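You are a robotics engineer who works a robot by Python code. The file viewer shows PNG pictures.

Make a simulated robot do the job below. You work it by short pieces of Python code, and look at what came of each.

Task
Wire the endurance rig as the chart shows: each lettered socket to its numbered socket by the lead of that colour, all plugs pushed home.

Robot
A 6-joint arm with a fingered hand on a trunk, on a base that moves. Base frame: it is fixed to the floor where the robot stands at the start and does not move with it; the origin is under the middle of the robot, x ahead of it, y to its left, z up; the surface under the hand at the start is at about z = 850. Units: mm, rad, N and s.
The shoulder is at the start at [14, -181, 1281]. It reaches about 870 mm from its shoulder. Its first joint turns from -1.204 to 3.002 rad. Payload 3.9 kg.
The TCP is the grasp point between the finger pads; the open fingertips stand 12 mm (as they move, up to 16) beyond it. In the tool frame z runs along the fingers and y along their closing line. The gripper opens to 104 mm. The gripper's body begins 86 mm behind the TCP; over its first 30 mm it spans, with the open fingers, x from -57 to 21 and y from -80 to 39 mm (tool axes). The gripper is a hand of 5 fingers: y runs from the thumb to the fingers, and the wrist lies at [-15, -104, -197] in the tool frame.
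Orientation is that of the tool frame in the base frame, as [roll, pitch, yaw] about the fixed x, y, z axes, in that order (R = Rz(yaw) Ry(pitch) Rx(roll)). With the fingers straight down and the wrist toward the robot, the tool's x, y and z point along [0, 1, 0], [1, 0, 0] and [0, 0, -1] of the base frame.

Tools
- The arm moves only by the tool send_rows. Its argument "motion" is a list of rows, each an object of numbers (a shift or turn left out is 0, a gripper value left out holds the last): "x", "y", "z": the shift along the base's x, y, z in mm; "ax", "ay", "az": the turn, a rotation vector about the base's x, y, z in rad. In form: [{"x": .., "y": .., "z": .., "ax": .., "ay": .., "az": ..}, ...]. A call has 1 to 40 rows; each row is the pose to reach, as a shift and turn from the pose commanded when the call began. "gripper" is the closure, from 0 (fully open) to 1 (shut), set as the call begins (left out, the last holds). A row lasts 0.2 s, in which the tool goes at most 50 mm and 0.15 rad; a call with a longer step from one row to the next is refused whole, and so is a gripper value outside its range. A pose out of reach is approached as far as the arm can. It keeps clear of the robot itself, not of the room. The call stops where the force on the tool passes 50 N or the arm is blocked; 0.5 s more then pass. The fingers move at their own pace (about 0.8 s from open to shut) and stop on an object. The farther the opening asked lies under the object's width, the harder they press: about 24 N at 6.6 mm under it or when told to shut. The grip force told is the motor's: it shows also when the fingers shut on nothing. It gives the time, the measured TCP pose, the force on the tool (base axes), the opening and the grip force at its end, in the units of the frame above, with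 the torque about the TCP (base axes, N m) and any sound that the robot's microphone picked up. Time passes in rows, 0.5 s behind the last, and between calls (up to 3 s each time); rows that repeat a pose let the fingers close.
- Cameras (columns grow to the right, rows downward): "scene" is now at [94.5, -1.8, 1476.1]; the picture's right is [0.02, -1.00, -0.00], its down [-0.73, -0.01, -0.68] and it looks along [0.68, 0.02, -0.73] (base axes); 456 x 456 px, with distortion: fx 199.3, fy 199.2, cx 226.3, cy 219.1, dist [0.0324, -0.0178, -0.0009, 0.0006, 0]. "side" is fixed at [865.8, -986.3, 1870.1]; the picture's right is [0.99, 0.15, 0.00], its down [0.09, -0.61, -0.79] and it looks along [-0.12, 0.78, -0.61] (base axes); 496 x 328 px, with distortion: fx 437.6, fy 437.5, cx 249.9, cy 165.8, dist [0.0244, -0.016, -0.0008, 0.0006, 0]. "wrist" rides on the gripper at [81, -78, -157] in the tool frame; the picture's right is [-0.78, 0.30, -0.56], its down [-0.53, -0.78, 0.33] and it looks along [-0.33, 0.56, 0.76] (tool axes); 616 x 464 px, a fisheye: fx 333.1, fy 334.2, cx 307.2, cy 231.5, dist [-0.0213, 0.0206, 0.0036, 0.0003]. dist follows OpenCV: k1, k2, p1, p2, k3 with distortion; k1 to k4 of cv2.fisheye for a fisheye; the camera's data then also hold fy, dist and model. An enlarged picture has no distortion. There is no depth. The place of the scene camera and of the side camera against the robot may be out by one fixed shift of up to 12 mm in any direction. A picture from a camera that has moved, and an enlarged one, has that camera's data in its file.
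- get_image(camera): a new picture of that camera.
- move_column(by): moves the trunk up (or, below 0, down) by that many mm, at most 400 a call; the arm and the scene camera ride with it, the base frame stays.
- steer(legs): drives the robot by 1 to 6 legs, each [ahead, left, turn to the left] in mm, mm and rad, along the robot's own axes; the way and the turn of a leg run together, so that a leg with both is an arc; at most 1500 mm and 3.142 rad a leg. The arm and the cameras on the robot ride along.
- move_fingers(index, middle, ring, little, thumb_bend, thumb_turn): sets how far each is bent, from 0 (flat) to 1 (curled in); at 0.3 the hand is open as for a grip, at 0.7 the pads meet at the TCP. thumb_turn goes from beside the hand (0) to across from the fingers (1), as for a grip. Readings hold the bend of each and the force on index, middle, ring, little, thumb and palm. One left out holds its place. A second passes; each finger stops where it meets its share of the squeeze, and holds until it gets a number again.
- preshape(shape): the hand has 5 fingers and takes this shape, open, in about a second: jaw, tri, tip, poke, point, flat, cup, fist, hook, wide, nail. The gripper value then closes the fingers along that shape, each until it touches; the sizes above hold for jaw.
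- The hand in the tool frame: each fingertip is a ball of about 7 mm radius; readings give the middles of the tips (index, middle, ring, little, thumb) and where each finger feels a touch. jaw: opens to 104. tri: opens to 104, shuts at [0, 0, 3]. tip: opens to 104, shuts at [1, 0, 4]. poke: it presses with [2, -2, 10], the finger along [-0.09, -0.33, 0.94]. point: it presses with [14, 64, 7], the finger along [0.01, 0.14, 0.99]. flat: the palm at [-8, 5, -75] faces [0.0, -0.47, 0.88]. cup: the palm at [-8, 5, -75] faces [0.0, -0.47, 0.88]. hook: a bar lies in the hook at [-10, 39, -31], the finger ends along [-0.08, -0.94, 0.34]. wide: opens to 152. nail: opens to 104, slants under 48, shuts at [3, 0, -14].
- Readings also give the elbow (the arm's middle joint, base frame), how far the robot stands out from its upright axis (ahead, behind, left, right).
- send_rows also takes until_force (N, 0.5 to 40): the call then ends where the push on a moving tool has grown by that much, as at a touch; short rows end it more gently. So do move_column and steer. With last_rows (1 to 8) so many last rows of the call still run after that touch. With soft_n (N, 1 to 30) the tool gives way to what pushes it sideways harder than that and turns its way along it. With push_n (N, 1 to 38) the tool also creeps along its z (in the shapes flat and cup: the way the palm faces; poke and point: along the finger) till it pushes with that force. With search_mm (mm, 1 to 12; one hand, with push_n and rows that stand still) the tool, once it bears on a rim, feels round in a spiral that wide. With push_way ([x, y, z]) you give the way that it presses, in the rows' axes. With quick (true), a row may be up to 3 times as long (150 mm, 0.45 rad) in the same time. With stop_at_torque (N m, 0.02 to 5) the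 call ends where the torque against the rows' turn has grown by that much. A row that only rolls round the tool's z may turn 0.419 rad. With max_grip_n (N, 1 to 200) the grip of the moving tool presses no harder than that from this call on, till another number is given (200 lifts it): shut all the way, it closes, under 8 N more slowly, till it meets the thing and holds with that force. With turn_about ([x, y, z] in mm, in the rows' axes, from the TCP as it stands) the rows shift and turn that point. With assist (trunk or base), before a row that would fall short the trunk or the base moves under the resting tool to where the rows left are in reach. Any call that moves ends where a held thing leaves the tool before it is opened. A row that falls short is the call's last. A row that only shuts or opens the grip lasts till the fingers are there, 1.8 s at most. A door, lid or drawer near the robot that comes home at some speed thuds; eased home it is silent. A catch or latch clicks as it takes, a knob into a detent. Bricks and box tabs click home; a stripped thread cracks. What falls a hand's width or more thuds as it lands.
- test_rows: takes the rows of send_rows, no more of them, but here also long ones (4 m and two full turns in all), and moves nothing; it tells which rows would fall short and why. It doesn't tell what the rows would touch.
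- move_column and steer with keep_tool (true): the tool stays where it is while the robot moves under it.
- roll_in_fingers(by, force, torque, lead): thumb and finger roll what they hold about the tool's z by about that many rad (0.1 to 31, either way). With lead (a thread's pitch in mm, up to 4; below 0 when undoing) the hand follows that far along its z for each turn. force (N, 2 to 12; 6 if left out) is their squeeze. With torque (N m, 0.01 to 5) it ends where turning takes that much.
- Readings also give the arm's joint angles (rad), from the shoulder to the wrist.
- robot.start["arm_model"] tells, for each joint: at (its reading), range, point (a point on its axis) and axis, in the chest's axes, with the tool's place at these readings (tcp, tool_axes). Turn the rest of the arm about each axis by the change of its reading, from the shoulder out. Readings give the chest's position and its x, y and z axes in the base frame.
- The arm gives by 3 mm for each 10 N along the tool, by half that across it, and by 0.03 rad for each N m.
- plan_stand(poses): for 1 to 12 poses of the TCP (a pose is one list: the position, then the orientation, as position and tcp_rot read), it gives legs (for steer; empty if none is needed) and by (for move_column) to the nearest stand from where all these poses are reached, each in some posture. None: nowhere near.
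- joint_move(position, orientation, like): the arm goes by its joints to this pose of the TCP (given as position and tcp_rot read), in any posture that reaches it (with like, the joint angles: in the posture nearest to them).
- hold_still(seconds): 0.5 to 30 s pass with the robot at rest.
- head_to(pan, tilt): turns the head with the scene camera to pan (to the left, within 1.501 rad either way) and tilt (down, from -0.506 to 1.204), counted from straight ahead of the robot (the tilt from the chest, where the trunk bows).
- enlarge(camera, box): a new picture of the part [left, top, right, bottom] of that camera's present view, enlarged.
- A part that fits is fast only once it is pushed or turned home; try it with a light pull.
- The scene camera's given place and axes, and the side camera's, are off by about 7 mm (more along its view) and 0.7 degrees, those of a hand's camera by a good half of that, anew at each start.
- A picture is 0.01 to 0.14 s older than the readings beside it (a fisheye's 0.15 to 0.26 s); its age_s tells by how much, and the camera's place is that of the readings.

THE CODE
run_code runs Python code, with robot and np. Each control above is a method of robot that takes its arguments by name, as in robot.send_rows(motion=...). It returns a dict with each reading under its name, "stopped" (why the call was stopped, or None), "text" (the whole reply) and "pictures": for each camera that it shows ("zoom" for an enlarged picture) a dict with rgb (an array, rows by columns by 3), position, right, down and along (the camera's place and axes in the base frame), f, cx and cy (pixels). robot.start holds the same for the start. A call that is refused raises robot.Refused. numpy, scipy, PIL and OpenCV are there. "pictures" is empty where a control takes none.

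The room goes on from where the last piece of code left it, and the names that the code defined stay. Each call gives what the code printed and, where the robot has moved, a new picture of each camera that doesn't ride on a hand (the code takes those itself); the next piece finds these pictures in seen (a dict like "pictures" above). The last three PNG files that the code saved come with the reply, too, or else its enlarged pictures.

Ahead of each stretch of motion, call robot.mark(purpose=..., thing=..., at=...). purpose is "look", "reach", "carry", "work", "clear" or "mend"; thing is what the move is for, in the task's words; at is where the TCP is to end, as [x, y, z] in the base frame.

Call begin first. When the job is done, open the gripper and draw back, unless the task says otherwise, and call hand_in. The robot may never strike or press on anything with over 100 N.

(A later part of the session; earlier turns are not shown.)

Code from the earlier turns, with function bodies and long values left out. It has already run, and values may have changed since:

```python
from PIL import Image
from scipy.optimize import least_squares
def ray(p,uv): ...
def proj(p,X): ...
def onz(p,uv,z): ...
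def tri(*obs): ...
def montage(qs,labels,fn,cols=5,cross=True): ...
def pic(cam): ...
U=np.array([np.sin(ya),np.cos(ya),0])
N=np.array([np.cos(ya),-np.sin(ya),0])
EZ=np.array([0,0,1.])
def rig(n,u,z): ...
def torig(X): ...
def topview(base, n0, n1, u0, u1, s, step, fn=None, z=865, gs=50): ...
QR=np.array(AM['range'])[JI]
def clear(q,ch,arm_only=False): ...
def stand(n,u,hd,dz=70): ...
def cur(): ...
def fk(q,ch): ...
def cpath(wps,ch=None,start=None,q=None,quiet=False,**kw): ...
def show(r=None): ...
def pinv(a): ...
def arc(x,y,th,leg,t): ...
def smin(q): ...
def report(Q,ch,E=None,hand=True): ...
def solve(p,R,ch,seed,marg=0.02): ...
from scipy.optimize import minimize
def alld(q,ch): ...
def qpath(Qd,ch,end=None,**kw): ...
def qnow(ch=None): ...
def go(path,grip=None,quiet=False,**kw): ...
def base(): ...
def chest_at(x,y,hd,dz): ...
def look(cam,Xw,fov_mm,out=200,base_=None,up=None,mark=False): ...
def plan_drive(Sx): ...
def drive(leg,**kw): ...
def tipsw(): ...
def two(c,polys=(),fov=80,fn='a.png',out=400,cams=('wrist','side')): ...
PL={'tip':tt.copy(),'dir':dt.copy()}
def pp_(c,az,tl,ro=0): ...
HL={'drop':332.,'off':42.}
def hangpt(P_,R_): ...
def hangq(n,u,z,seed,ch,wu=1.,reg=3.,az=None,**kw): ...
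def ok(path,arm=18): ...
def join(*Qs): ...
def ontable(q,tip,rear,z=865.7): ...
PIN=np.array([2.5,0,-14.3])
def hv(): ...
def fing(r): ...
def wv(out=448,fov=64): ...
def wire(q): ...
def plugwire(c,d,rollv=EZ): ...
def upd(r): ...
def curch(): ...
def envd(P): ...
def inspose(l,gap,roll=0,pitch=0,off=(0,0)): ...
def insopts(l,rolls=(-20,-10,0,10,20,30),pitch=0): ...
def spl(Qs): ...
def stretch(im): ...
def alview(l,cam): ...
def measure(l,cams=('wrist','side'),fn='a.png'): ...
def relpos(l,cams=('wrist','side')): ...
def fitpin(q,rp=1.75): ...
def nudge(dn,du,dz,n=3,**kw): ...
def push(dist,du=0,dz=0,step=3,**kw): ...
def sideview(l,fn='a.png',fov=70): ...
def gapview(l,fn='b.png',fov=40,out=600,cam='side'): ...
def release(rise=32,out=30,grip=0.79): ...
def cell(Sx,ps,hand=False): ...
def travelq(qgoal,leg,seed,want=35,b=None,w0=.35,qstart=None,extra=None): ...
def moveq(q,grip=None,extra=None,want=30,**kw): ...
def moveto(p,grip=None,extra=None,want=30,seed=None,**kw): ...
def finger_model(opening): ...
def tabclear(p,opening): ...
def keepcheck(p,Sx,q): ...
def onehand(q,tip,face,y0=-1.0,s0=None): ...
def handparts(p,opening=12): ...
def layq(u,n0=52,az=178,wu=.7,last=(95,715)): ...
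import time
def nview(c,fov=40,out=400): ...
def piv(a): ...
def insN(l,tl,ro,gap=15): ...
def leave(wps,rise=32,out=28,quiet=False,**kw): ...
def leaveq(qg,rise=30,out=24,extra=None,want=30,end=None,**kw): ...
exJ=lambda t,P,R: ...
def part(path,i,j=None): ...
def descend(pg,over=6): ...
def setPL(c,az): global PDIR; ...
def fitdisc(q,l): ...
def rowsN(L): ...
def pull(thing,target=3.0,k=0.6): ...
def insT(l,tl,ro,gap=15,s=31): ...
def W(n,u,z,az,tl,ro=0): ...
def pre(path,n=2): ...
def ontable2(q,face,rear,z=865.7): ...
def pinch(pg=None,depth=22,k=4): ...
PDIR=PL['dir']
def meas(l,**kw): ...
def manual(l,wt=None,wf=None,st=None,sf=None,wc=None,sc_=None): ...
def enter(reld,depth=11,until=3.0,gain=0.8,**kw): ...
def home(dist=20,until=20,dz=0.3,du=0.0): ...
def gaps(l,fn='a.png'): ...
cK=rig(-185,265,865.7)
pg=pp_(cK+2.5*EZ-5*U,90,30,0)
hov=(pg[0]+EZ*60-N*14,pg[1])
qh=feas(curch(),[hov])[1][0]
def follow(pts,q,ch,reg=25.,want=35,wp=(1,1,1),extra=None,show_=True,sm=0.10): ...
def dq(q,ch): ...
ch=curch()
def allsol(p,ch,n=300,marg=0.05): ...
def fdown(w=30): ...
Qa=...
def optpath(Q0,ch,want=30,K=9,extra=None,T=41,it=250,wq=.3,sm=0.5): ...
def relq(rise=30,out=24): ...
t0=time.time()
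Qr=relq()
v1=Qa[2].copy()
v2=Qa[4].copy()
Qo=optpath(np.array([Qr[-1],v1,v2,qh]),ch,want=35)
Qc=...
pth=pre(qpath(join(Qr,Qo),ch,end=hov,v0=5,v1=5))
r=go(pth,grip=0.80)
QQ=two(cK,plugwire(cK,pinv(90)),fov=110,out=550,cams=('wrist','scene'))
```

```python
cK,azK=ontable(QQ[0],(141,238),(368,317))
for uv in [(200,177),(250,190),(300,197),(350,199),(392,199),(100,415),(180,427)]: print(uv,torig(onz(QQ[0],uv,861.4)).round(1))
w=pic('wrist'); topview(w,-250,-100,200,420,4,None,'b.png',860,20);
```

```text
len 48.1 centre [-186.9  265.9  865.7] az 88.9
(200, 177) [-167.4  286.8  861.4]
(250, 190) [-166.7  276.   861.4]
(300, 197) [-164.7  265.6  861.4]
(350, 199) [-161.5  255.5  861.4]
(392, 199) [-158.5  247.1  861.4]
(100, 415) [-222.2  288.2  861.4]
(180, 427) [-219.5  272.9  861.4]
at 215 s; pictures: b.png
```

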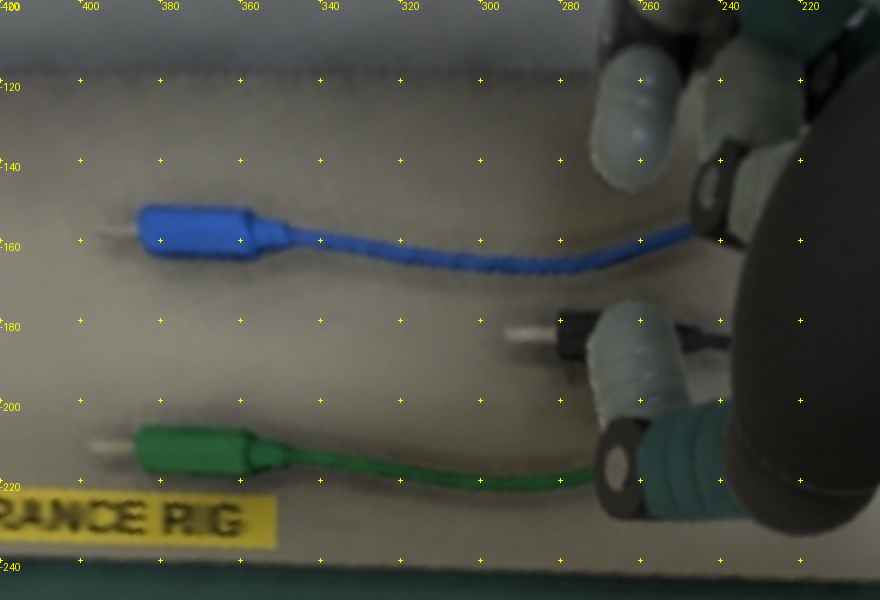

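```python
pp,R_=cur()
X,e=tri((QQ[0],(221,430)),(QQ[1],(255,285))); print('thumb hinge pin',(R_.T@(X-pp)).round(1),e)
X,e=tri((QQ[0],(141,238)),(QQ[1],(218,161))); print('black tip',torig(X).round(1),e)
X,e=tri((QQ[0],(283,295)),(QQ[1],(335,255))); print('thumb tip',(R_.T@(X-pp)).round(1),e)
Q2=two(pp+R_@[2,-20,-15],[],fov=80,out=560,cams=('wrist','scene'))
```

```text
thumb hinge pin [ 17.7 -45.6 -37.5] [0.8, 0.8]
black tip [-199.2  287.3  897.4] [0.1, 0.1]
thumb tip [ 12.7 -25.2 -32.9] [1.4, 1.4]
at 215 s; pictures: a.png
```

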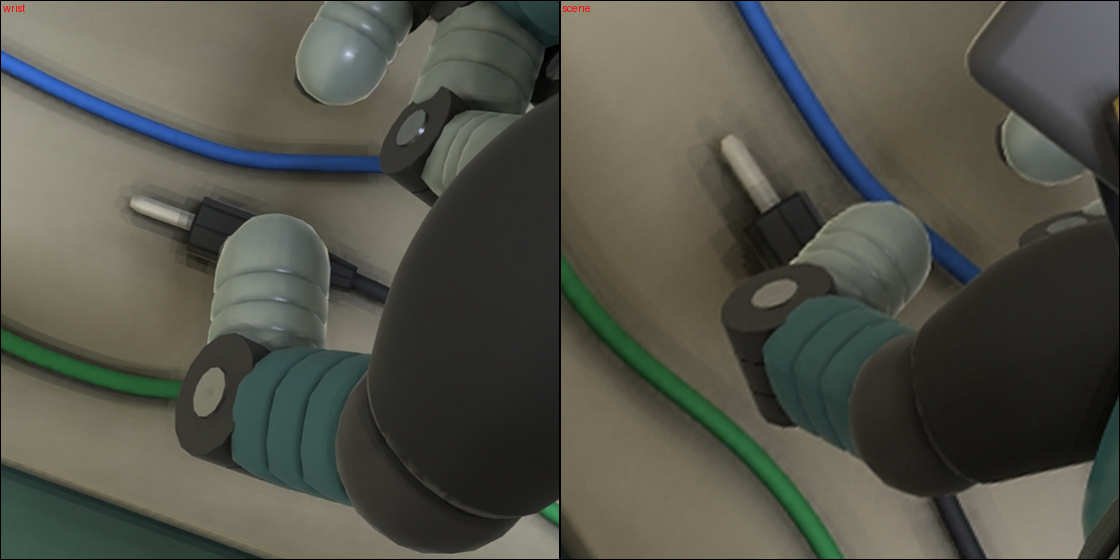

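```python
pg=pp_(cK+2.5*EZ-5.5*pinv(azK),azK,30,0); print(handparts(pg,21)[:2])
pth=ok(cpath([(pg[0]+EZ*34-N*2,pg[1]),(pg[0]+EZ*15,pg[1])],v=20,v0=6,v1=5)); r=go(pth)
QQ=two(cK,plugwire(cK,pinv(azK)),fov=80,out=480,cams=('wrist','scene')); print(torig(pg[0]),torig(tipsw()[[0,4]]).round(1))
```

```text
[([4.0, 45.0, -40.0], np.float64(13.3)), ([4.0, 41.0, -33.0], np.float64(16.9))]
rows 5 arm 51 self@0 | hand 26 table@4 | marg 0.21 j0@1 | smin 0.22@0 | dq 0.06 | err 0.000 | q [-0.88  0.36  2.1  -0.62 -0.85  2.15]
t=216.5 rig [-186.7  266.6  869.6] F(n,u,z) [ 0.2  0.7 -0.2] w 20.8 g 0.1 q [-0.88  0.35  2.09 -0.64 -0.84  2.17] stop: None
[-186.95  265.34  854.57] [[-168.6  261.3  882.3]
 [-205.9  262.   884.5]]
at 217 s; pictures: scene, side, a.png
```

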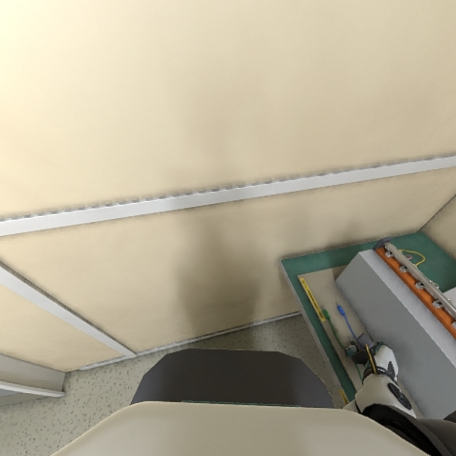

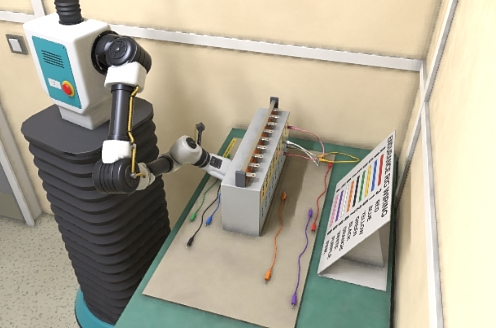

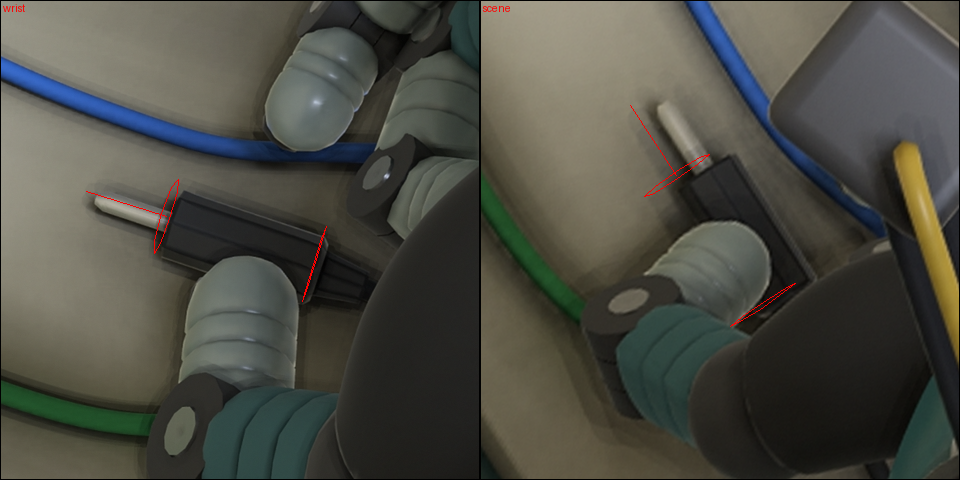

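```python
cK,azK=ontable2(QQ[0],(170,223),(364,287))
pg=pp_(cK+2.5*EZ-5.5*pinv(azK)-N*1.8,azK,30,0)
r=pinch(pg)
QQ=two(cK,[],fov=80,out=480,cams=('wrist','scene')); print(torig(tipsw()[[0,4]]).round(1))
```

```text
len 33.9 centre [-188.   264.9  865.7] az 88.3
t=218.2 rig [-189.6  264.3  854.3] F(n,u,z) [0.6 0.3 2.4] w 21.2 g 0.1 q [-0.86  0.32  2.04 -0.66 -0.81  2.17] stop: stopped in row 6: the force on the tool changed by as much as was asked; the commanded pose now lies on the row's line, as far along as the tool got
tip heights [866.97 869.29]
t=220.4 rig [-190.5  264.4  853.3] F(n,u,z) [ 0.5 -0.6  3.4] w 5.8 g 5.9 q [-0.86  0.31  2.04 -0.66 -0.81  2.17] stop: None
  tips [4.0, 9.0, -14.2] [3.3, -13.3, -15.2] f 5.8 5.6 ['touch: [[3.8, 4.1, -10.9], -, -, -, [2.0, -8.5, -13.5]]']
[[-181.6  260.5  867.6]
 [-203.9  260.   868.1]]
at 220 s; pictures: scene, side, a.png
```

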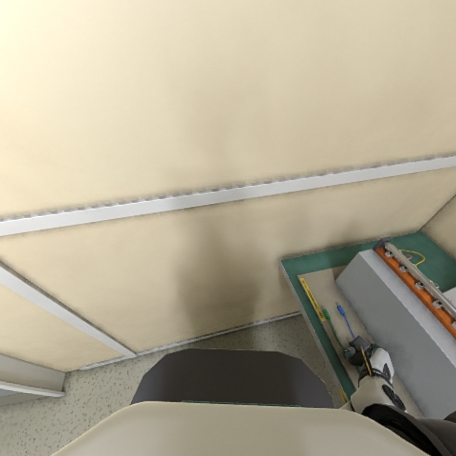

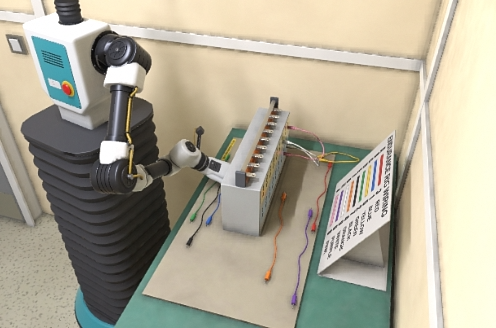

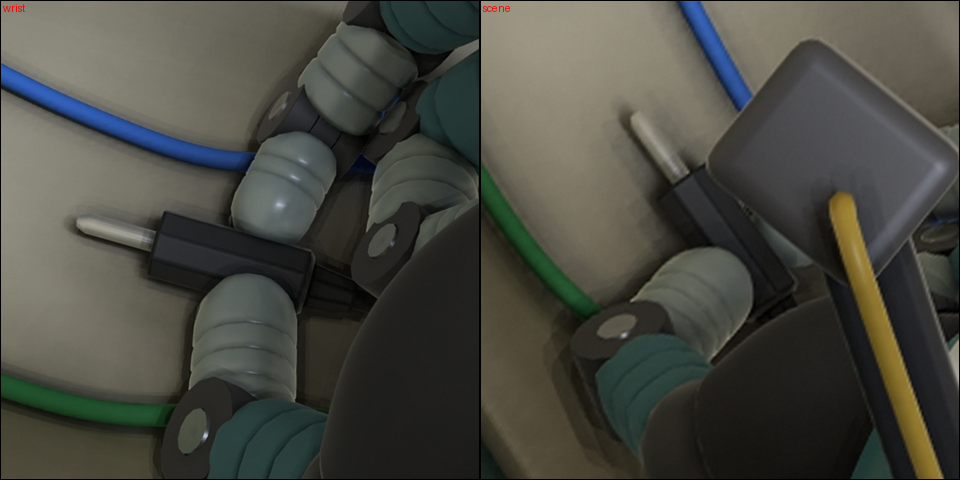

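```python
c_,a_=ontable(QQ[0],(76,222),(352,299)); setPL(c_,a_)
import io,contextlib
def quiet(f,*a,**k):
    with contextlib.redirect_stdout(io.StringIO()): return f(*a,**k)
def laytest(ch,u,n0=68,seed=None,az=178):
    q=Qc[1] if seed is None else seed; out=[]; QH=[]
    for n,z in ((n0-10,900),(n0+4,850),(n0+55,795),(n0+85,730)):
        q=quiet(hangq,n,u,z,q,ch,wu=1,az=az); H,d=hangpt(*fk(q,ch)); out.append(np.linalg.norm(H[0]-[n,u,z])); QH.append(q)
    return np.round(out).astype(int).tolist(),round(min(smin(np.array(QH))),2),min(clear(q,ch)[0] for q in QH),QH
for Sx in [(-504,150,75),(-504,170,72),(-504,60,83),(-550,170,74),(-550,130,77),(-550,60,85),(-575,170,76),(-575,100,82),(-597,161,80)]:
    c=stand(*Sx,68); print(Sx,[cell(c,[inspose('7',g_,ro,0) for g_ in (15,-22)]) for ro in (0,5,10)],laytest(c,212)[:3])
```

```text
len 47.2 centre [-193.   264.6  865.7] az 91.2
PL [29.7 -3.7  2.8] [ 0.87 -0.04  0.5 ] pinch from face 18.3 c [  1.8  -2.3 -13.3]
(-504, 150, 75) [' 43/0.13', ' 43/0.13', ' 43/0.15'] ([50, 30, 6, 0], np.float64(0.09), 89)
(-504, 170, 72) [' 43/0.15', ' 43/0.16', ' 40/0.17'] ([45, 26, 3, 0], np.float64(0.09), 88)
(-504, 60, 83) [' 43/0.15', ' 43/0.16', ' 43/0.18'] ([43, 25, 4, 0], np.float64(0.09), 88)
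(-550, 170, 74) [' 40/0.17', ' 36/0.17', ' 30/0.18'] ([49, 29, 5, 0], np.float64(0.09), 86)
(-550, 130, 77) [' 34/0.18', ' 30/0.18', ' 24/0.19'] ([45, 26, 3, 0], np.float64(0.09), 86)
(-550, 60, 85) [' 43/0.16', ' 40/0.17', ' 34/0.17'] ([51, 32, 12, 0], np.float64(0.08), 83)
(-575, 170, 76) [' 32/0.16', ' 32/0.16', ' 28/0.16'] ([56, 36, 14, 0], np.float64(0.08), 80)
(-575, 100, 82) [' 32/0.15', ' 31/0.15', ' 27/0.15'] ([54, 35, 15, 0], np.float64(0.08), 77)
(-597, 161, 80) [' 31/0.12', ' 32/0.12', ' 30/0.13'] ([70, 50, 27, 2], np.float64(0.07), 66)
at 220 s; pictures: none, as the robot has not moved
```

```python
for Sx in [(-504,150,74),(-504,60,82),(-540,165,73),(-545,110,78)]:
    c=stand(*Sx,68); print(Sx,[cell(c,[inspose('7',g_,ro,0) for g_ in (15,-22)]) for ro in (0,5)])
    for az in (None,120):
        o=laytest(c,212,az=az); print('   ',az,o[:3])
        for q in o[3][:3]: print('        ',hangpt(*fk(q,c))[0][0].round(0),end=' '); dq(q,c)
```

```text
(-504, 150, 74) [' 43/0.15', ' 43/0.16']
    None ([45, 25, 2, 0], np.float64(0.09), 87)
         [ 64. 251. 879.] [  27.  313. 1175.] az  110 el -14 z [-1.   0.1 -0.2] [ 0.13  1.49  1.45  2.17 -1.96  1.61] (127, 'bar', 5) [0.09]
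         [ 77. 232. 836.] [  40.  293. 1128.] az  111 el -18 z [-1.   0.1 -0.3] [ 0.04  1.46  1.43  2.06 -1.93  1.54] (110, 'rig', 5) [0.09]
         [124. 214. 794.] [  72.  263. 1086.] az  126 el -15 z [-0.9 -0.2 -0.4] [ 0.03  1.4   1.41  1.78 -1.91  1.11] (118, 'bar', 2) [0.1]
    120 ([45, 25, 2, 0], np.float64(0.09), 87)
         [ 64. 251. 879.] [  26.  313. 1175.] az  110 el -14 z [-1.   0.1 -0.2] [ 0.13  1.49  1.45  2.17 -1.96  1.6 ] (127, 'bar', 5) [0.09]
         [ 77. 232. 836.] [  40.  293. 1128.] az  111 el -18 z [-1.   0.1 -0.3] [ 0.04  1.46  1.43  2.06 -1.93  1.53] (109, 'rig', 5) [0.09]
         [124. 214. 794.] [  73.  264. 1086.] az  125 el -15 z [-0.9 -0.1 -0.4] [ 0.03  1.4   1.41  1.78 -1.91  1.12] (118, 'bar', 2) [0.1]
(-504, 60, 82) [' 43/0.17', ' 43/0.18']
    None ([37, 20, 1, 0], np.float64(0.09), 88)
         [ 59. 245. 883.] [  17.  304. 1179.] az  115 el -12 z [-1.   0.1 -0.3] [ 0.18  1.48  1.41  2.12 -1.95  1.6 ] (125, 'bar', 5) [0.09]
         [ 74. 228. 839.] [  31.  285. 1132.] az  117 el -16 z [-0.9  0.  -0.3] [ 0.09  1.45  1.39  2.01 -1.93  1.51] (107, 'rig', 5) [0.09]
         [123. 213. 795.] [  63.  253. 1088.] az  136 el -13 z [-0.9 -0.3 -0.4] [ 0.06  1.39  1.38  1.74 -1.91  1.02] (113, 'rig', 5) [0.1]
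    120 ([37, 20, 1, 0], np.float64(0.09), 88)
         [ 59. 245. 883.] [  17.  304. 1179.] az  115 el -12 z [-1.   0.  -0.3] [ 0.18  1.48  1.41  2.12 -1.95  1.6 ] (125, 'bar', 5) [0.09]
         [ 74. 228. 839.] [  31.  285. 1132.] az  117 el -16 z [-0.9  0.  -0.3] [ 0.09  1.45  1.39  2.01 -1.93  1.51] (107, 'rig', 5) [0.09]
         [123. 213. 795.] [  68.  258. 1088.] az  131 el -14 z [-0.9 -0.2 -0.4] [ 0.07  1.39  1.35  1.76 -1.89  1.09] (118, 'bar', 2) [0.1]
(-540, 165, 73) [' 34/0.18', ' 30/0.18']
    None ([43, 23, 0, 0], np.float64(0.09), 79)
         [ 67. 248. 879.] [  39.  316. 1177.] az  102 el -11 z [-0.9  0.3 -0.2] [ 0.19  1.47  1.3   2.1  -1.96  1.56] (131, 'bar', 5) [0.09]
         [ 78. 230. 837.] [  49.  296. 1130.] az  103 el -15 z [-0.9  0.2 -0.3] [ 0.11  1.44  1.29  1.99 -1.93  1.48] (113, 'rig', 5) [0.09]
         [123. 212. 795.] [  82.  272. 1089.] az  115 el -12 z [-0.9  0.  -0.4] [ 0.13  1.36  1.24  1.72 -1.89  1.09] (107, 'bar', 2) [0.1]
    120 ([43, 23, 0, 0], np.float64(0.09), 78)
         [ 67. 248. 879.] [  38.  316. 1177.] az  103 el -11 z [-0.9  0.3 -0.2] [ 0.19  1.47  1.3   2.1  -1.96  1.54] (131, 'bar', 5) [0.09]
         [ 78. 230. 836.] [  48.  296. 1130.] az  104 el -15 z [-0.9  0.2 -0.3] [ 0.11  1.44  1.29  1.99 -1.93  1.47] (113, 'rig', 5) [0.09]
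         [123. 212. 795.] [  79.  269. 1089.] az  118 el -12 z [-0.9 -0.  -0.5] [ 0.12  1.37  1.25  1.71 -1.89  1.05] (107, 'bar', 2) [0.1]
(-545, 110, 78) [' 30/0.19', ' 26/0.19']
    None ([40, 21, 0, 0], np.float64(0.09), 76)
         [ 64. 246. 880.] [  31.  312. 1180.] az  107 el  -9 z [-0.9  0.2 -0.3] [ 0.23  1.46  1.27  2.06 -1.95  1.51] (130, 'bar', 5) [0.09]
         [ 76. 229. 837.] [  42.  293. 1132.] az  107 el -14 z [-0.9  0.2 -0.3] [ 0.14  1.43  1.25  1.95 -1.93  1.45] (112, 'rig', 5) [0.09]
         [123. 212. 795.] [  85.  273. 1089.] az  112 el -12 z [-0.9  0.1 -0.4] [ 0.19  1.34  1.14  1.68 -1.89  1.14] (102, 'bar', 2) [0.1]
    120 ([40, 21, 0, 0], np.float64(0.09), 76)
         [ 64. 246. 880.] [  30.  312. 1180.] az  107 el  -9 z [-0.9  0.2 -0.3] [ 0.23  1.46  1.27  2.06 -1.95  1.49] (130, 'bar', 5) [0.09]
         [ 76. 229. 837.] [  42.  293. 1132.] az  107 el -14 z [-0.9  0.2 -0.3] [ 0.14  1.43  1.26  1.95 -1.93  1.44] (112, 'rig', 5) [0.09]
         [123. 212. 795.] [  78.  269. 1089.] az  118 el -12 z [-0.9 -0.  -0.5] [ 0.17  1.35  1.19  1.67 -1.89  1.07] (103, 'bar', 2) [0.1]
at 220 s; pictures: none, as the robot has not moved
```

```python
HL.update(drop=312.,off=42.)
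def hangH(P,R):
    d=np.einsum('...ij,j->...i',R,PDIR)@np.array([N,U,EZ]).T; ex=P+np.einsum('...ij,j->...i',R,PIN)@np.array([N,U,EZ]).T-19*d
    hp=ex-HL['off']*d*[1,1,0]; hp[...,2]=ex[...,2]-(HL['drop']+28*d[...,2]); return hp,d,ex
def exlift(lane=-190):
    def f(t,P,R):
        hp,d,ex=hangH(P,R); w=np.clip((900-hp[...,2])/60,0,1); el=np.degrees(np.arcsin(d[...,2]))
        c=(w*(hp[...,0]-lane)**2).sum(1)/400
        c+=(np.minimum(np.maximum(hp[...,0]+165,0),np.maximum(1135-hp[...,2],0)*.7)**2).sum(1)/60
        c+=(np.maximum(-18-el,0)**2+np.maximum(el-50,0)**2).sum(1)/60
        c+=(np.maximum(np.minimum(920,P[:,:1,2]+t*1500)-P[...,2],0)**2).sum(1)/100
        return c
    return f
ch=curch(); pp,R_=cur()
Ql=cpath([(pp+EZ*14,R_),(pp+EZ*34+U*4,R_)],quiet=True,v=2,v0=2,v1=2)[2]
qtop=quiet(hangq,45,385,1140,Qc[4],ch,az=188); dq(qtop,ch); print(hangpt(*fk(qtop,ch))[0])
t0=time.time(); Qu=optpath(np.array([Ql[-1],Qo[130],Qo[100],Qo[75],Qc[9],Qc[7],Qc[6],qtop]),ch,want=32,extra=exlift(),K=10); print(time.time()-t0)
for q in Qu[::8]: print(hangpt(*fk(q,ch))[0][0].round(0),end=' '); dq(q,ch)
```

```text
[ -17.  379. 1429.] az -169 el -12 z [-0.4  0.3 -0.9] [ 1.09  1.34  1.38  1.97 -1.82 -0.17] (173, 'bar', 2) [0.14]
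[[  45.02  385.   1140.01]]
cost 25.4 97
22.164226055145264
[-189.  202.  589.] [-190.  268.  887.] az   91 el  -0 z [ 0.   0.5 -0.9] [-0.89  0.36  2.17 -0.6  -0.91  2.12] (30, 'rig', 5) [0.28]
[-192.  251.  637.] [-201.  317.  936.] az   98 el   1 z [-0.   0.5 -0.9] [-0.78  0.33  2.31 -0.48 -1.    1.83] (35, 'rig', 5) [0.24]
[-192.  287.  654.] [-209.  351.  953.] az  105 el  -0 z [-0.1  0.5 -0.9] [-0.67  0.33  2.36 -0.32 -1.08  1.6 ] (35, 'rig', 5) [0.22]
[-190.  320.  655.] [-214.  381.  952.] az  111 el  -1 z [-0.2  0.4 -0.9] [-0.55  0.35  2.35 -0.15 -1.16  1.45] (32, 'rig', 5) [0.23]
[-189.  351.  670.] [-221.  409.  967.] az  117 el  -1 z [-0.3  0.4 -0.9] [-0.44  0.39  2.36  0.   -1.24  1.34] (32, 'rig', 5) [0.22]
[-190.  379.  696.] [-229.  433.  994.] az  125 el  -1 z [-0.3  0.4 -0.9] [-0.34  0.44  2.39  0.14 -1.32  1.23] (34, 'rig', 5) [0.2]
[-190.  405.  719.] [-236.  452. 1015.] az  133 el  -2 z [-0.4  0.3 -0.9] [-0.22  0.49  2.39  0.3  -1.41  1.14] (36, 'rig', 5) [0.19]
[-189.  431.  741.] [-241.  471. 1037.] az  141 el  -3 z [-0.4  0.2 -0.9] [-0.1   0.55  2.37  0.48 -1.49  1.06] (41, 'rig', 5) [0.18]
[-190.  453.  772.] [-246.  485. 1068.] az  149 el  -3 z [-0.4  0.2 -0.9] [ 0.02  0.61  2.36  0.65 -1.55  0.99] (41, 'rig', 2) [0.18]
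[-191.  469.  806.] [-251.  493. 1101.] az  157 el  -4 z [-0.4  0.1 -0.9] [ 0.13  0.67  2.36  0.81 -1.6   0.91] (32, 'rig', 2) [0.17]
[-189.  479.  838.] [-252.  495. 1132.] az  165 el  -5 z [-0.4  0.  -0.9] [ 0.24  0.74  2.34  0.97 -1.64  0.85] (35, 'rig', 2) [0.17]
[-189.  486.  875.] [-253.  494. 1168.] az  172 el  -7 z [-0.4  0.  -0.9] [ 0.35  0.8   2.33  1.13 -1.67  0.79] (34, 'bar', 2) [0.17]
[-192.  488.  916.] [-255.  490. 1207.] az  178 el  -9 z [-0.4 -0.  -0.9] [ 0.46  0.87  2.32  1.28 -1.69  0.73] (38, 'bar', 2) [0.17]
[-189.  487.  954.] [-250.  482. 1243.] az -176 el -11 z [-0.3 -0.  -0.9] [ 0.57  0.94  2.3   1.42 -1.7   0.66] (46, 'bar', 2) [0.17]
[-182.  484.  991.] [-242.  474. 1278.] az -171 el -13 z [-0.3 -0.  -1. ] [ 0.68  0.99  2.25  1.55 -1.72  0.58] (64, 'bar', 2) [0.18]
[-183.  478. 1030.] [-242.  464. 1317.] az -165 el -14 z [-0.3 -0.  -1. ] [ 0.79  1.03  2.21  1.69 -1.72  0.5 ] (84, 'bar', 2) [0.19]
[-191.  469. 1071.] [-248.  450. 1355.] az -160 el -16 z [-0.3  0.  -1. ] [ 0.9   1.07  2.18  1.82 -1.72  0.43] (98, 'wall', 5) [0.19]
[-179.  456. 1107.] [-233.  435. 1390.] az -157 el -18 z [-0.3  0.1 -1. ] [ 0.99  1.12  2.1   1.92 -1.73  0.33] (112, 'wall', 5) [0.2]
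[-125.  442. 1136.] [-181.  423. 1420.] az -158 el -18 z [-0.3  0.1 -1. ] [ 1.06  1.19  1.92  1.98 -1.76  0.19] (127, 'wall', 5) [0.19]
[ -38.  419. 1149.] [ -97.  406. 1435.] az -163 el -15 z [-0.3  0.2 -0.9] [ 1.09  1.28  1.65  2.   -1.79  0.01] (149, 'wall', 5) [0.17]
at 220 s; pictures: none, as the robot has not moved
```

```python
robot.mark(purpose='carry',thing='black lead to socket 7',at=inspose('7',15,5,0)[0].tolist())
pth=ok(qpath(join(Ql,Qu[:100]),ch,v=30,acc=5,v0=5,v1=5)); r=go(pth); fing(r)
a=look('scene',rig(-190,330,900),600,600); b_=look('side',rig(-190,380,1020),700,600); montage([a,b_],['scene','side'],'a.png',2)
```

```text
rows 23 arm 33 rig@16 | hand 10 table@0 | marg 0.12 j2@12 | smin 0.17@22 | dq 0.15 | err 0.000 | q [ 0.5   0.9   2.32  1.34 -1.69  0.71]
t=225.7 rig [-253.1  486.6 1220.8] F(n,u,z) [-0.   0.1  0.2] w 5.0 g 6.3 q [ 0.5   0.91  2.33  1.34 -1.69  0.72] stop: None
  tips [4.0, 7.8, -13.0] [2.2, -12.9, -14.7] f 5.0 4.5 ['touch: [[2.4, 4.5, -10.6], -, -, -, [1.6, -6.7, -11.4]]']
at 228 s; pictures: scene, side, a.png
```

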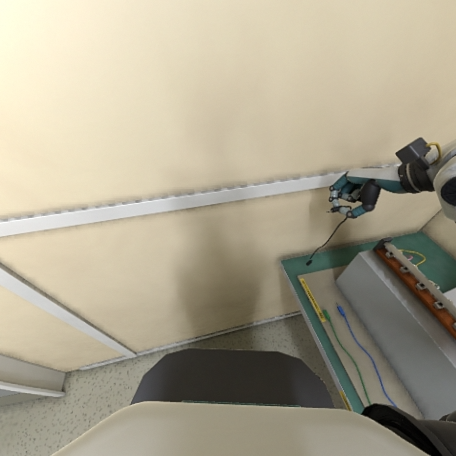

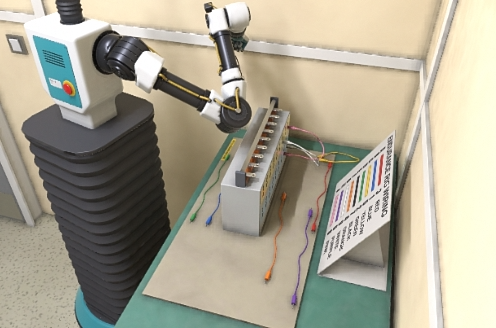

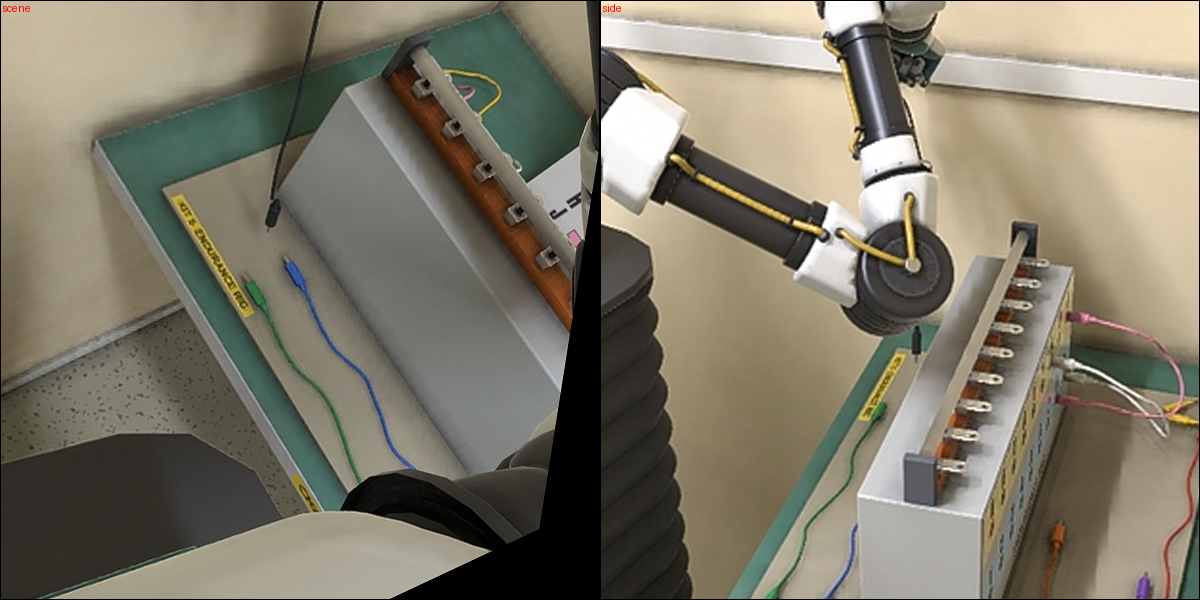

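```python
X,e=tri((a,(268,231)),(b_,(317,361))); print(torig(X),e,hangpt(*fk(qnow(),curch()))[0])
w=wv(500,80); Image.fromarray(wire(w)).save('b.png')
S1=(-533,57,74); leg=plan_drive(S1); ch1=chest_at(*arc(*base(),leg,1),68)
for t in np.linspace(0,1,5): c=chest_at(*arc(*base(),leg,t),68); print(hangpt(*fk(qtop,c))[0].round(0),clear(qtop,c))
o=laytest(ch1,212,seed=Qc[1]); print(o[:3])
for q in o[3]: print('        ',hangpt(*fk(q,ch1))[0][0].round(0),end=' '); dq(q,ch1)
```

```text
[-181.1   407.34  914.23] [3.7, 3.7] [[-190.4   487.15  930.95]]
leg [-82.053, -89.98, 0.004] gaps [109, 98, 87, 76, 65, 54, 43] ((12, 'bar', 2, np.float64(0.9)), 43, 160)
[[  50.  383. 1140.]] (174, 'bar', 2)
[[  65.  357. 1140.]] (174, 'bar', 2)
[[  81.  332. 1140.]] (174, 'bar', 2)
[[  97.  307. 1140.]] (174, 'bar', 2)
[[ 112.  282. 1140.]] (171, 'wall', 4)
([0, 0, 0, 0], np.float64(0.1), 80)
         [ 58. 212. 900.] [  -6.  205. 1224.] az -180 el  26 z [-0.8 -0.4 -0.5] [ 0.26  1.5   1.39  2.33 -1.91  0.17] (134, 'bar', 5) [0.1]
         [ 72. 212. 850.] [   7.  208. 1174.] az  178 el  26 z [-0.8 -0.4 -0.5] [ 0.21  1.42  1.33  2.24 -1.86  0.11] (113, 'bar', 5) [0.12]
         [123. 212. 795.] [  56.  210. 1109.] az  177 el  16 z [-0.7 -0.3 -0.6] [ 0.18  1.36  1.24  2.03 -1.72 -0.11] (111, 'bar', 2) [0.13]
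         [153. 212. 730.] [  86.  211. 1036.] az  177 el   7 z [-0.6 -0.2 -0.8] [ 0.14  1.27  1.17  1.86 -1.57 -0.28] (80, 'bar', 2) [0.14]
at 232 s; pictures: b.png
```

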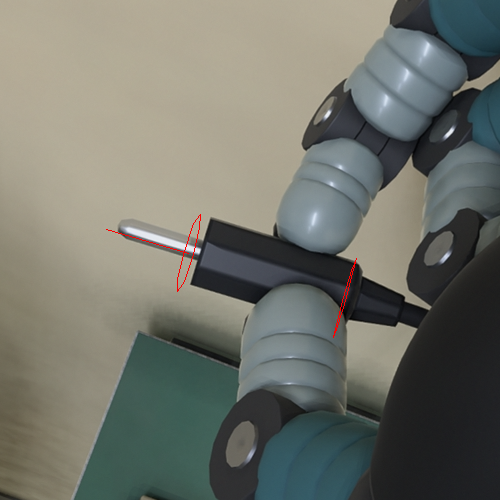

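```python
ims=[]
for i in range(4):
    if i: upd(robot.hold_still(seconds=0.5))
    q=look('scene',rig(-190,487,960),400,300); ims.append(q)
montage(ims,list('0123'),'a.png',4)
```

```text
at 242 s; pictures: scene, side, a.png
```

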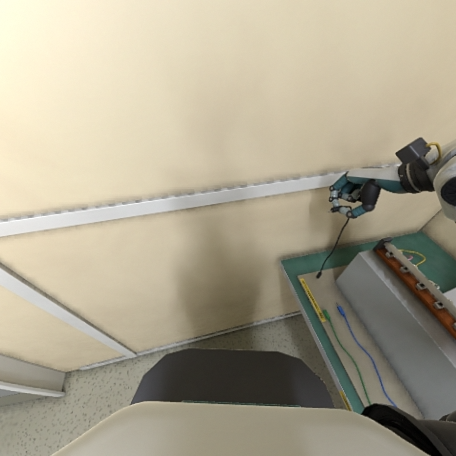

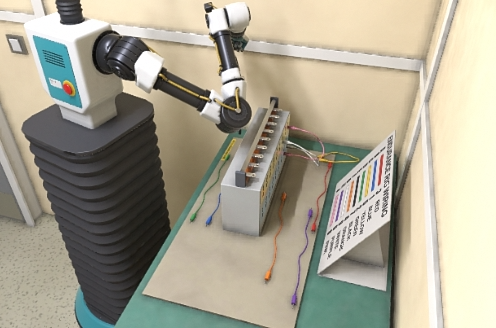

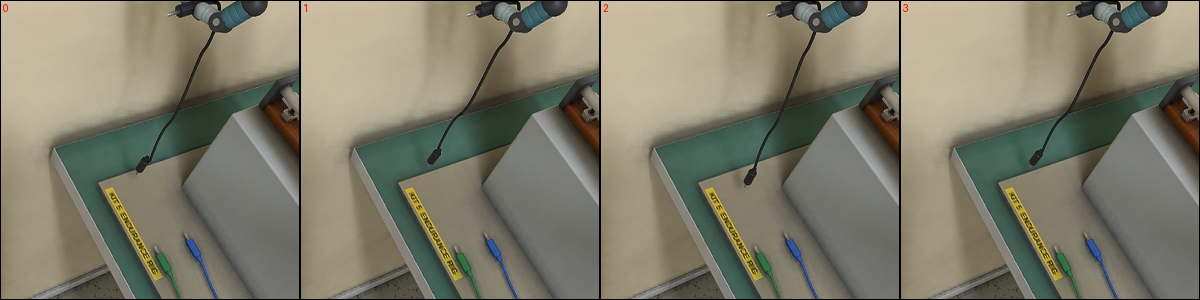

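```python
HL.update(drop=322.,off=42.)
def calm(path,ch=None,T=5.7):
    """moving average over one swing period, so that a hanging lead is not set swinging"""
    ch=ch or curch(); Q=path[2]; n=len(Q); m=int(np.ceil(T)); t=np.arange(n+m)
    tt=t[:,None]-np.linspace(0,T,40)[None]; Qs=np.stack([np.interp(tt,np.arange(n),Q[:,i]).mean(1) for i in range(6)],1)
    P_,R_=fk(Qs,ch); P_[0],R_[0]=path[0][0],path[1][0]; P_[-1],R_[-1]=path[0][-1],path[1][-1]; report(Qs,ch); return P_,R_,Qs
ch=curch(); qtop=quiet(hangq,70,365,1150,qtop,ch,az=188); dq(qtop,ch)
Qu2=optpath(np.vstack([qnow(),Qu[110::12],qtop]),ch,want=32,extra=exlift(),K=6,T=31)
pth=calm(qpath(Qu2,ch,v=40,acc=14,v0=25,v1=25))
for q in pth[2][::2]: print(hangpt(*fk(q,ch))[0][0].round(0),end=' '); dq(q,ch)
ptop=(pth[0][-1],pth[1][-1]); leg=plan_drive(S1); q=qtop
for t in np.linspace(0,1,5): c=chest_at(*arc(*base(),leg,t),68); q=solve(*ptop,c,q); dq(q,c)
```

```text
[   8.  363. 1449.] az -173 el -12 z [-0.4  0.3 -0.9] [ 1.15  1.37  1.3   1.98 -1.81 -0.21] (183, 'bar', 2) [0.12]
cost 4.9 45
rows 13 arm 38 bar@0 | hand 38 bar@0 | marg 0.20 j4@12 | smin 0.12@12 | dq 0.13 | err 0.000 | q [ 1.15  1.37  1.3   1.98 -1.81 -0.21]
rows 19 arm 38 bar@0 | hand 38 bar@0 | marg 0.18 j2@1 | smin 0.12@18 | dq 0.12 | err 0.000 | q [ 1.15  1.37  1.3   1.98 -1.81 -0.21]
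[-191.  487.  921.] [-253.  487. 1221.] az -180 el -10 z [-0.3 -0.  -0.9] [ 0.49  0.91  2.33  1.34 -1.68  0.72] (38, 'bar', 2) [0.16]
[-189.  488.  933.] [-252.  486. 1233.] az -178 el -10 z [-0.3 -0.  -0.9] [ 0.53  0.93  2.32  1.38 -1.69  0.7 ] (41, 'bar', 2) [0.16]
[-184.  488.  972.] [-246.  482. 1270.] az -175 el -12 z [-0.3  0.  -0.9] [ 0.64  0.97  2.29  1.49 -1.7   0.65] (56, 'bar', 2) [0.17]
[-176.  480. 1036.] [-235.  470. 1332.] az -169 el -14 z [-0.3  0.  -1. ] [ 0.82  1.04  2.21  1.67 -1.72  0.55] (84, 'wall', 5) [0.18]
[-150.  461. 1098.] [-208.  449. 1392.] az -165 el -16 z [-0.3  0.1 -1. ] [ 0.99  1.13  2.08  1.82 -1.73  0.41] (105, 'wall', 5) [0.19]
[-100.  440. 1137.] [-158.  427. 1432.] az -165 el -17 z [-0.3  0.2 -0.9] [ 1.08  1.21  1.89  1.92 -1.76  0.24] (128, 'wall', 5) [0.18]
[ -28.  414. 1152.] [ -88.  405. 1448.] az -167 el -15 z [-0.3  0.2 -0.9] [ 1.12  1.29  1.65  1.96 -1.79  0.05] (154, 'wall', 5) [0.17]
[  30.  387. 1153.] [ -31.  382. 1451.] az -170 el -13 z [-0.4  0.3 -0.9] [ 1.14  1.34  1.45  1.97 -1.8  -0.1 ] (177, 'bar', 2) [0.14]
[  62.  370. 1151.] [  -0.  367. 1450.] az -172 el -12 z [-0.4  0.3 -0.9] [ 1.15  1.37  1.33  1.98 -1.81 -0.19] (182, 'bar', 2) [0.13]
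[  70.  365. 1150.] [   8.  363. 1449.] az -173 el -12 z [-0.4  0.3 -0.9] [ 1.15  1.37  1.3   1.98 -1.81 -0.21] (183, 'bar', 2) [0.12]
leg [-82.053, -89.98, 0.004] gaps [109, 98, 87, 76, 65, 54, 43] ((12, 'bar', 2, np.float64(0.9)), 43, 160)
[   8.  363. 1449.] az -173 el -12 z [-0.4  0.3 -0.9] [ 1.16  1.36  1.31  1.97 -1.81 -0.21] (183, 'bar', 2) [0.13]
[   8.  363. 1449.] az -173 el -12 z [-0.4  0.3 -0.9] [ 1.14  1.32  1.37  1.94 -1.76 -0.16] (176, 'bar', 2) [0.14]
[   8.  363. 1449.] az -173 el -12 z [-0.4  0.3 -0.9] [ 1.15  1.26  1.43  1.89 -1.74 -0.1 ] (169, 'bar', 2) [0.17]
[   8.  363. 1449.] az -173 el -12 z [-0.4  0.3 -0.9] [ 1.16  1.19  1.47  1.82 -1.73 -0.05] (162, 'bar', 2) [0.19]
[   8.  363. 1449.] az -173 el -12 z [-0.4  0.3 -0.9] [ 1.18  1.11  1.51  1.75 -1.73 -0.01] (156, 'bar', 2) [0.22]
at 242 s; pictures: none, as the robot has not moved
```

```python
r=go(ok(pth)); fing(r)
r=drive(plan_drive(S1),keep_tool=True); fing(r)
H=hangpt(*fk(qnow(),curch()))[0][0]; print(H)
QQ=two(rig(*H)+EZ*60,[],fov=300,out=450,cams=('scene','side'))
```

```text
t=249.3 rig [   8.3  364.  1449. ] F(n,u,z) [-0.6 -0.1 -0.5] w 4.9 g 2.8 q [ 1.15  1.38  1.31  1.98 -1.8  -0.2 ] stop: None
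  tips [4.0, 7.8, -13.0] [2.2, -12.9, -14.7] f 3.1 2.9 ['touch: [[1.9, 2.8, -9.3], -, -, -, [3.3, -6.8, -12.7]]']
leg [-82.146, -90.018, 0.004] gaps [109, 98, 87, 76, 65, 54, 43] ((157, 'wall', 4, np.float64(1.0)), 43, 160)
t=252.6 rig [   8.   362.3 1448.4] F(n,u,z) [-0.9  0.5 -1.2] w 4.9 g 3.2 q [ 1.18  1.12  1.52  1.76 -1.73 -0.  ] stop: None
stand [-530.   56.] 74.2 gap [ 40. 201.]
  tips [4.0, 7.8, -13.0] [2.2, -12.9, -14.7] f 3.1 2.8 ['touch: [[1.9, 2.4, -10.8], -, -, -, [2.5, -7.0, -12.0]]']
[  70.28  364.27 1149.18]
at 255 s; pictures: scene, side, a.png
```

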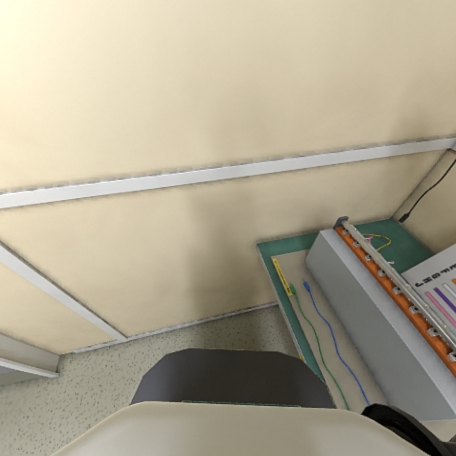

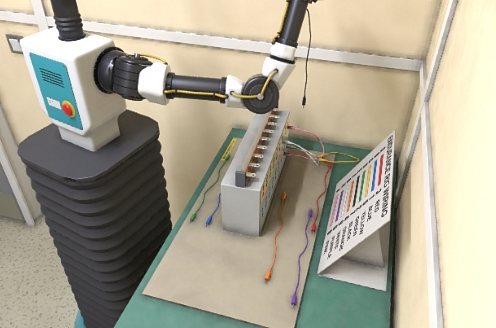

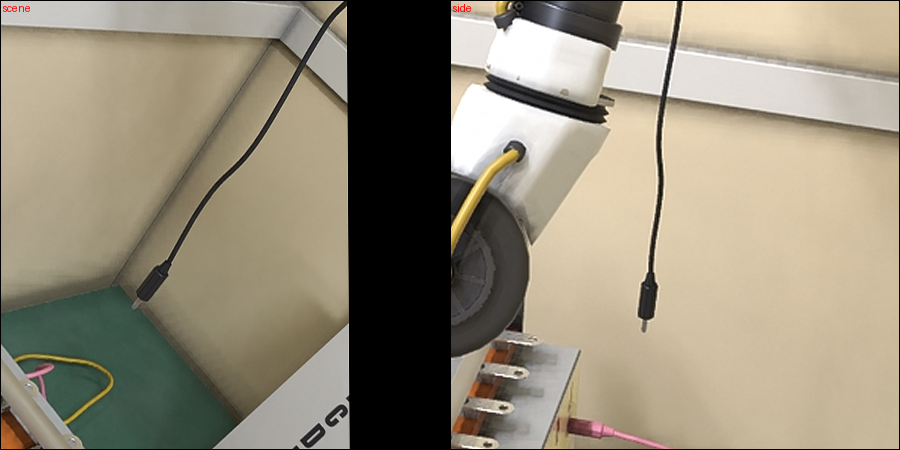

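```python
X,e=tri((QQ[0],(133,309)),(QQ[1],(194,332))); print(torig(X),e,H)
w=wv(500,80); Image.fromarray(wire(w)).save('b.png')
topview(pic('side'),-10,230,100,480,2.5,None,'a.png',862,50);
```

```text
[  54.84  378.07 1116.84] [0.5, 0.5] [  70.28  364.27 1149.18]
at 255 s; pictures: b.png, a.png
```

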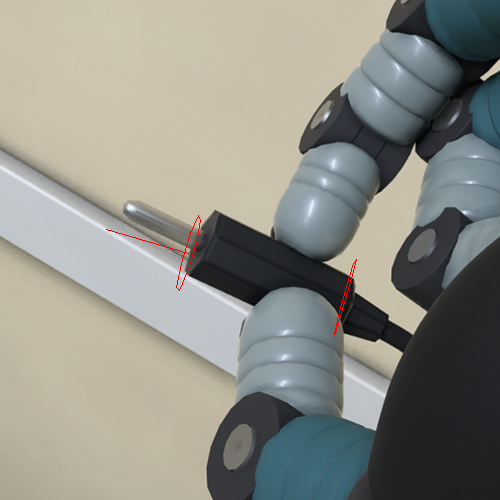

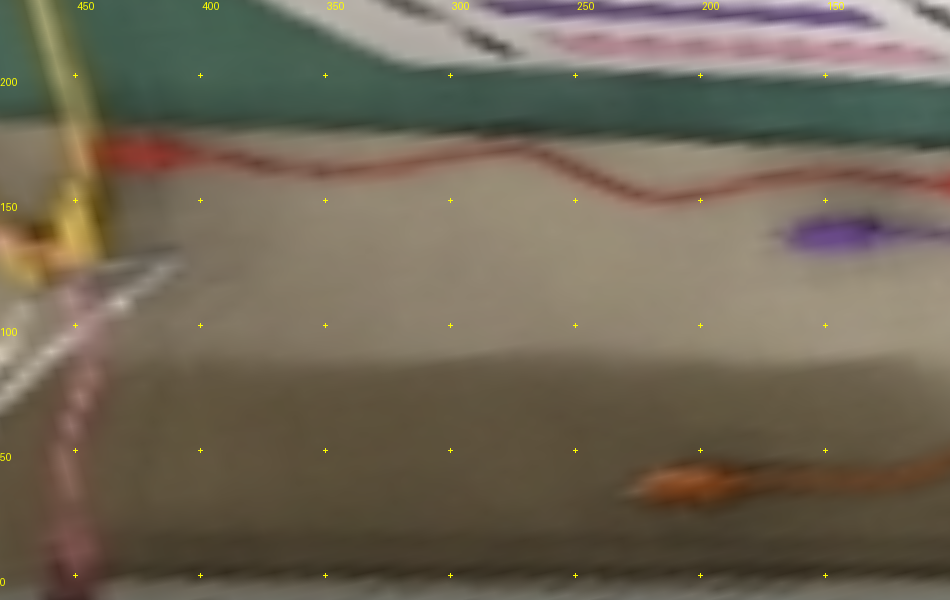

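```python
pp,R_=cur(); o=R_.T@(w['position']-pp); a_=R_.T@ray(w,(124,205)); f_=R_.T@ray(w,(202,241)); re=R_.T@ray(w,(385,328))
def fitplug(q,pts,s_nom=18.3,c0=np.array([2.5,-1.8,-12.])):
    """pts: {distance behind the tip: pixel}; the axis passes the pinch point"""
    pp,R_=cur()
    def mk(v): d=np.array([np.cos(v[0])*np.cos(v[1]),np.sin(v[1]),np.sin(v[0])*np.cos(v[1])]); return c0+[0,v[3],v[4]]+d*(v[2]+14),d
    def rs(v):
        t,d=mk(v); return np.concatenate([proj(q,pp+R_@(t-k*d))-np.array(uv) for k,uv in pts.items()]+[[v[1]*30,(v[2]-s_nom)*.3,v[3]*1.5,v[4]*1.5]])
    so=least_squares(rs,[.4,0,s_nom,0,0]); t,d=mk(so.x); print('tilt %.1f yaw %.1f from face %.1f'%(np.degrees(so.x[0]),np.degrees(so.x[1]),so.x[2]),'off',so.x[3:].round(1),'tip',t.round(1),'res',so.fun.round(1)); return t,d
t_,d_=fitplug(w,{0:(124,205),14:(202,241),48:(385,328)})
```

```text
tilt 9.5 yaw -2.0 from face 15.7 off [-0.1  0.5] tip [31.8 -3.  -6.6] res [-1.2 -1.   1.1  1.   0.2 -0.  -1.  -0.8 -0.2  0.7]
at 255 s; pictures: none, as the robot has not moved
```

```python
PL['tip'],PL['dir']=t_,d_; PDIR=d_; ch=curch()
H=hangpt(*fk(qnow(),ch))[0][0]; HL['drop']+=H[2]-1116.8; HL['off']=36.; print(H,HL)
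q=qnow(); QH=[q]
for n,u,z in ((68,300,1100),(66,245,1020),(64,218,940),(62,212,885)): q=hangq(n,u,z,q,ch,az=180); QH.append(q)
pth=calm(qpath(spl(QH),ch,v=36,acc=14,v0=22,v1=18))
r=go(ok(pth),grip=1.0,max_grip_n=16); fing(r)
H=hangpt(*fk(qnow(),curch()))[0][0]; print(H)
QQ=two(rig(*H)+EZ*20,[],fov=200,out=450,cams=('wrist','side'))
```

```text
[  69.47  372.87 1133.91] {'drop': np.float64(339.112918748787), 'off': 36.0}
hang [  68.  300. 1100.] tcp [  12.  301. 1432.] az -178 el 9 [ 1.12  1.27  1.65  1.76 -1.86  0.25] (165, 'bar', 2) [0.16]
hang [  66.  245. 1020.] tcp [  10.  245. 1366.] az 178 el 26 [ 0.82  1.47  1.52  2.1  -1.91  0.3 ] (174, 'bar', 2) [0.1]
hang [ 64. 221. 939.] tcp [  19.  246. 1298.] az 140 el 37 [ 0.56  1.47  1.39  2.18 -1.91  0.67] (152, 'wall', 4) [0.1]
hang [ 62. 213. 885.] tcp [  12.  225. 1242.] az 156 el 36 [ 0.39  1.48  1.41  2.2  -1.91  0.37] (154, 'bar', 2) [0.1]
rows 16 arm 151 wall@13 | hand 151 wall@13 | marg 0.10 j4@12 | smin 0.10@12 | dq 0.14 | err 0.000 | q [ 0.39  1.48  1.41  2.2  -1.91  0.37]
rows 22 arm 153 wall@17 | hand 153 wall@17 | marg 0.10 j4@14 | smin 0.10@16 | dq 0.07 | err 0.000 | q [ 0.39  1.48  1.41  2.2  -1.91  0.37]
t=259.6 rig [  10.6  226.5 1244.5] F(n,u,z) [-0.8 -0.1 -0.5] w 4.3 g 7.0 q [ 0.4   1.46  1.41  2.18 -1.92  0.38] stop: None
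  tips [5.1, 7.9, -12.9] [2.2, -12.9, -14.7] f 7.1 7.2 ['touch: [[1.6, 3.0, -8.8], -, -, -, [1.8, -8.0, -9.9]]']
[ 61.02 214.24 887.01]
at 262 s; pictures: scene, side, a.png
```

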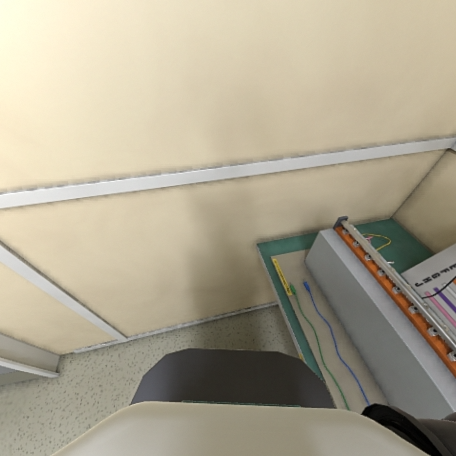

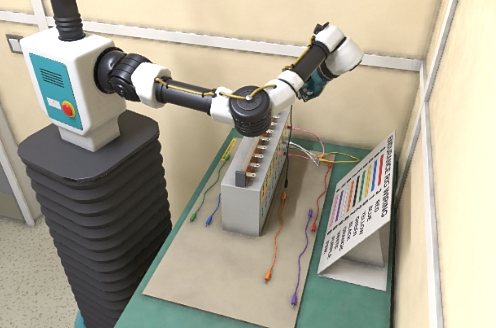

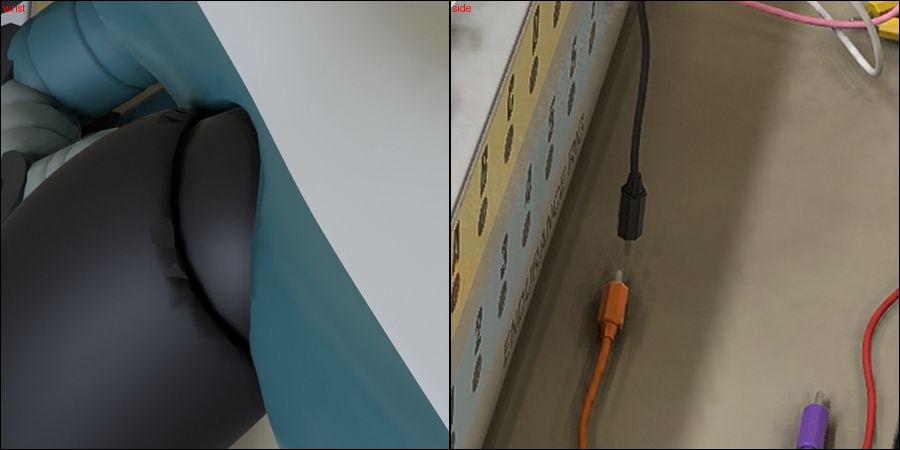

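```python
for z in (870,880,887,900): print(z,torig(onz(QQ[1],(177,256),z)).round(0))
w=wv(450,80); w['rgb']=wire(w); s=look('side',rig(*H)+EZ*20,200,450); sc_=look('scene',rig(50,215,1150),300,450)
montage([w,s,sc_],['w','s','sc'],'a.png',3); show()
```

```text
870 [ 38. 231. 870.]
880 [ 40. 219. 880.]
887 [ 41. 211. 887.]
900 [ 43. 196. 900.]
t=259.6 rig [  10.6  226.5 1244.5] F(n,u,z) [-0.8 -0.1 -0.5] w 4.3 g 7.0 q [ 0.4   1.46  1.41  2.18 -1.92  0.38] stop: None
at 262 s; pictures: a.png
```

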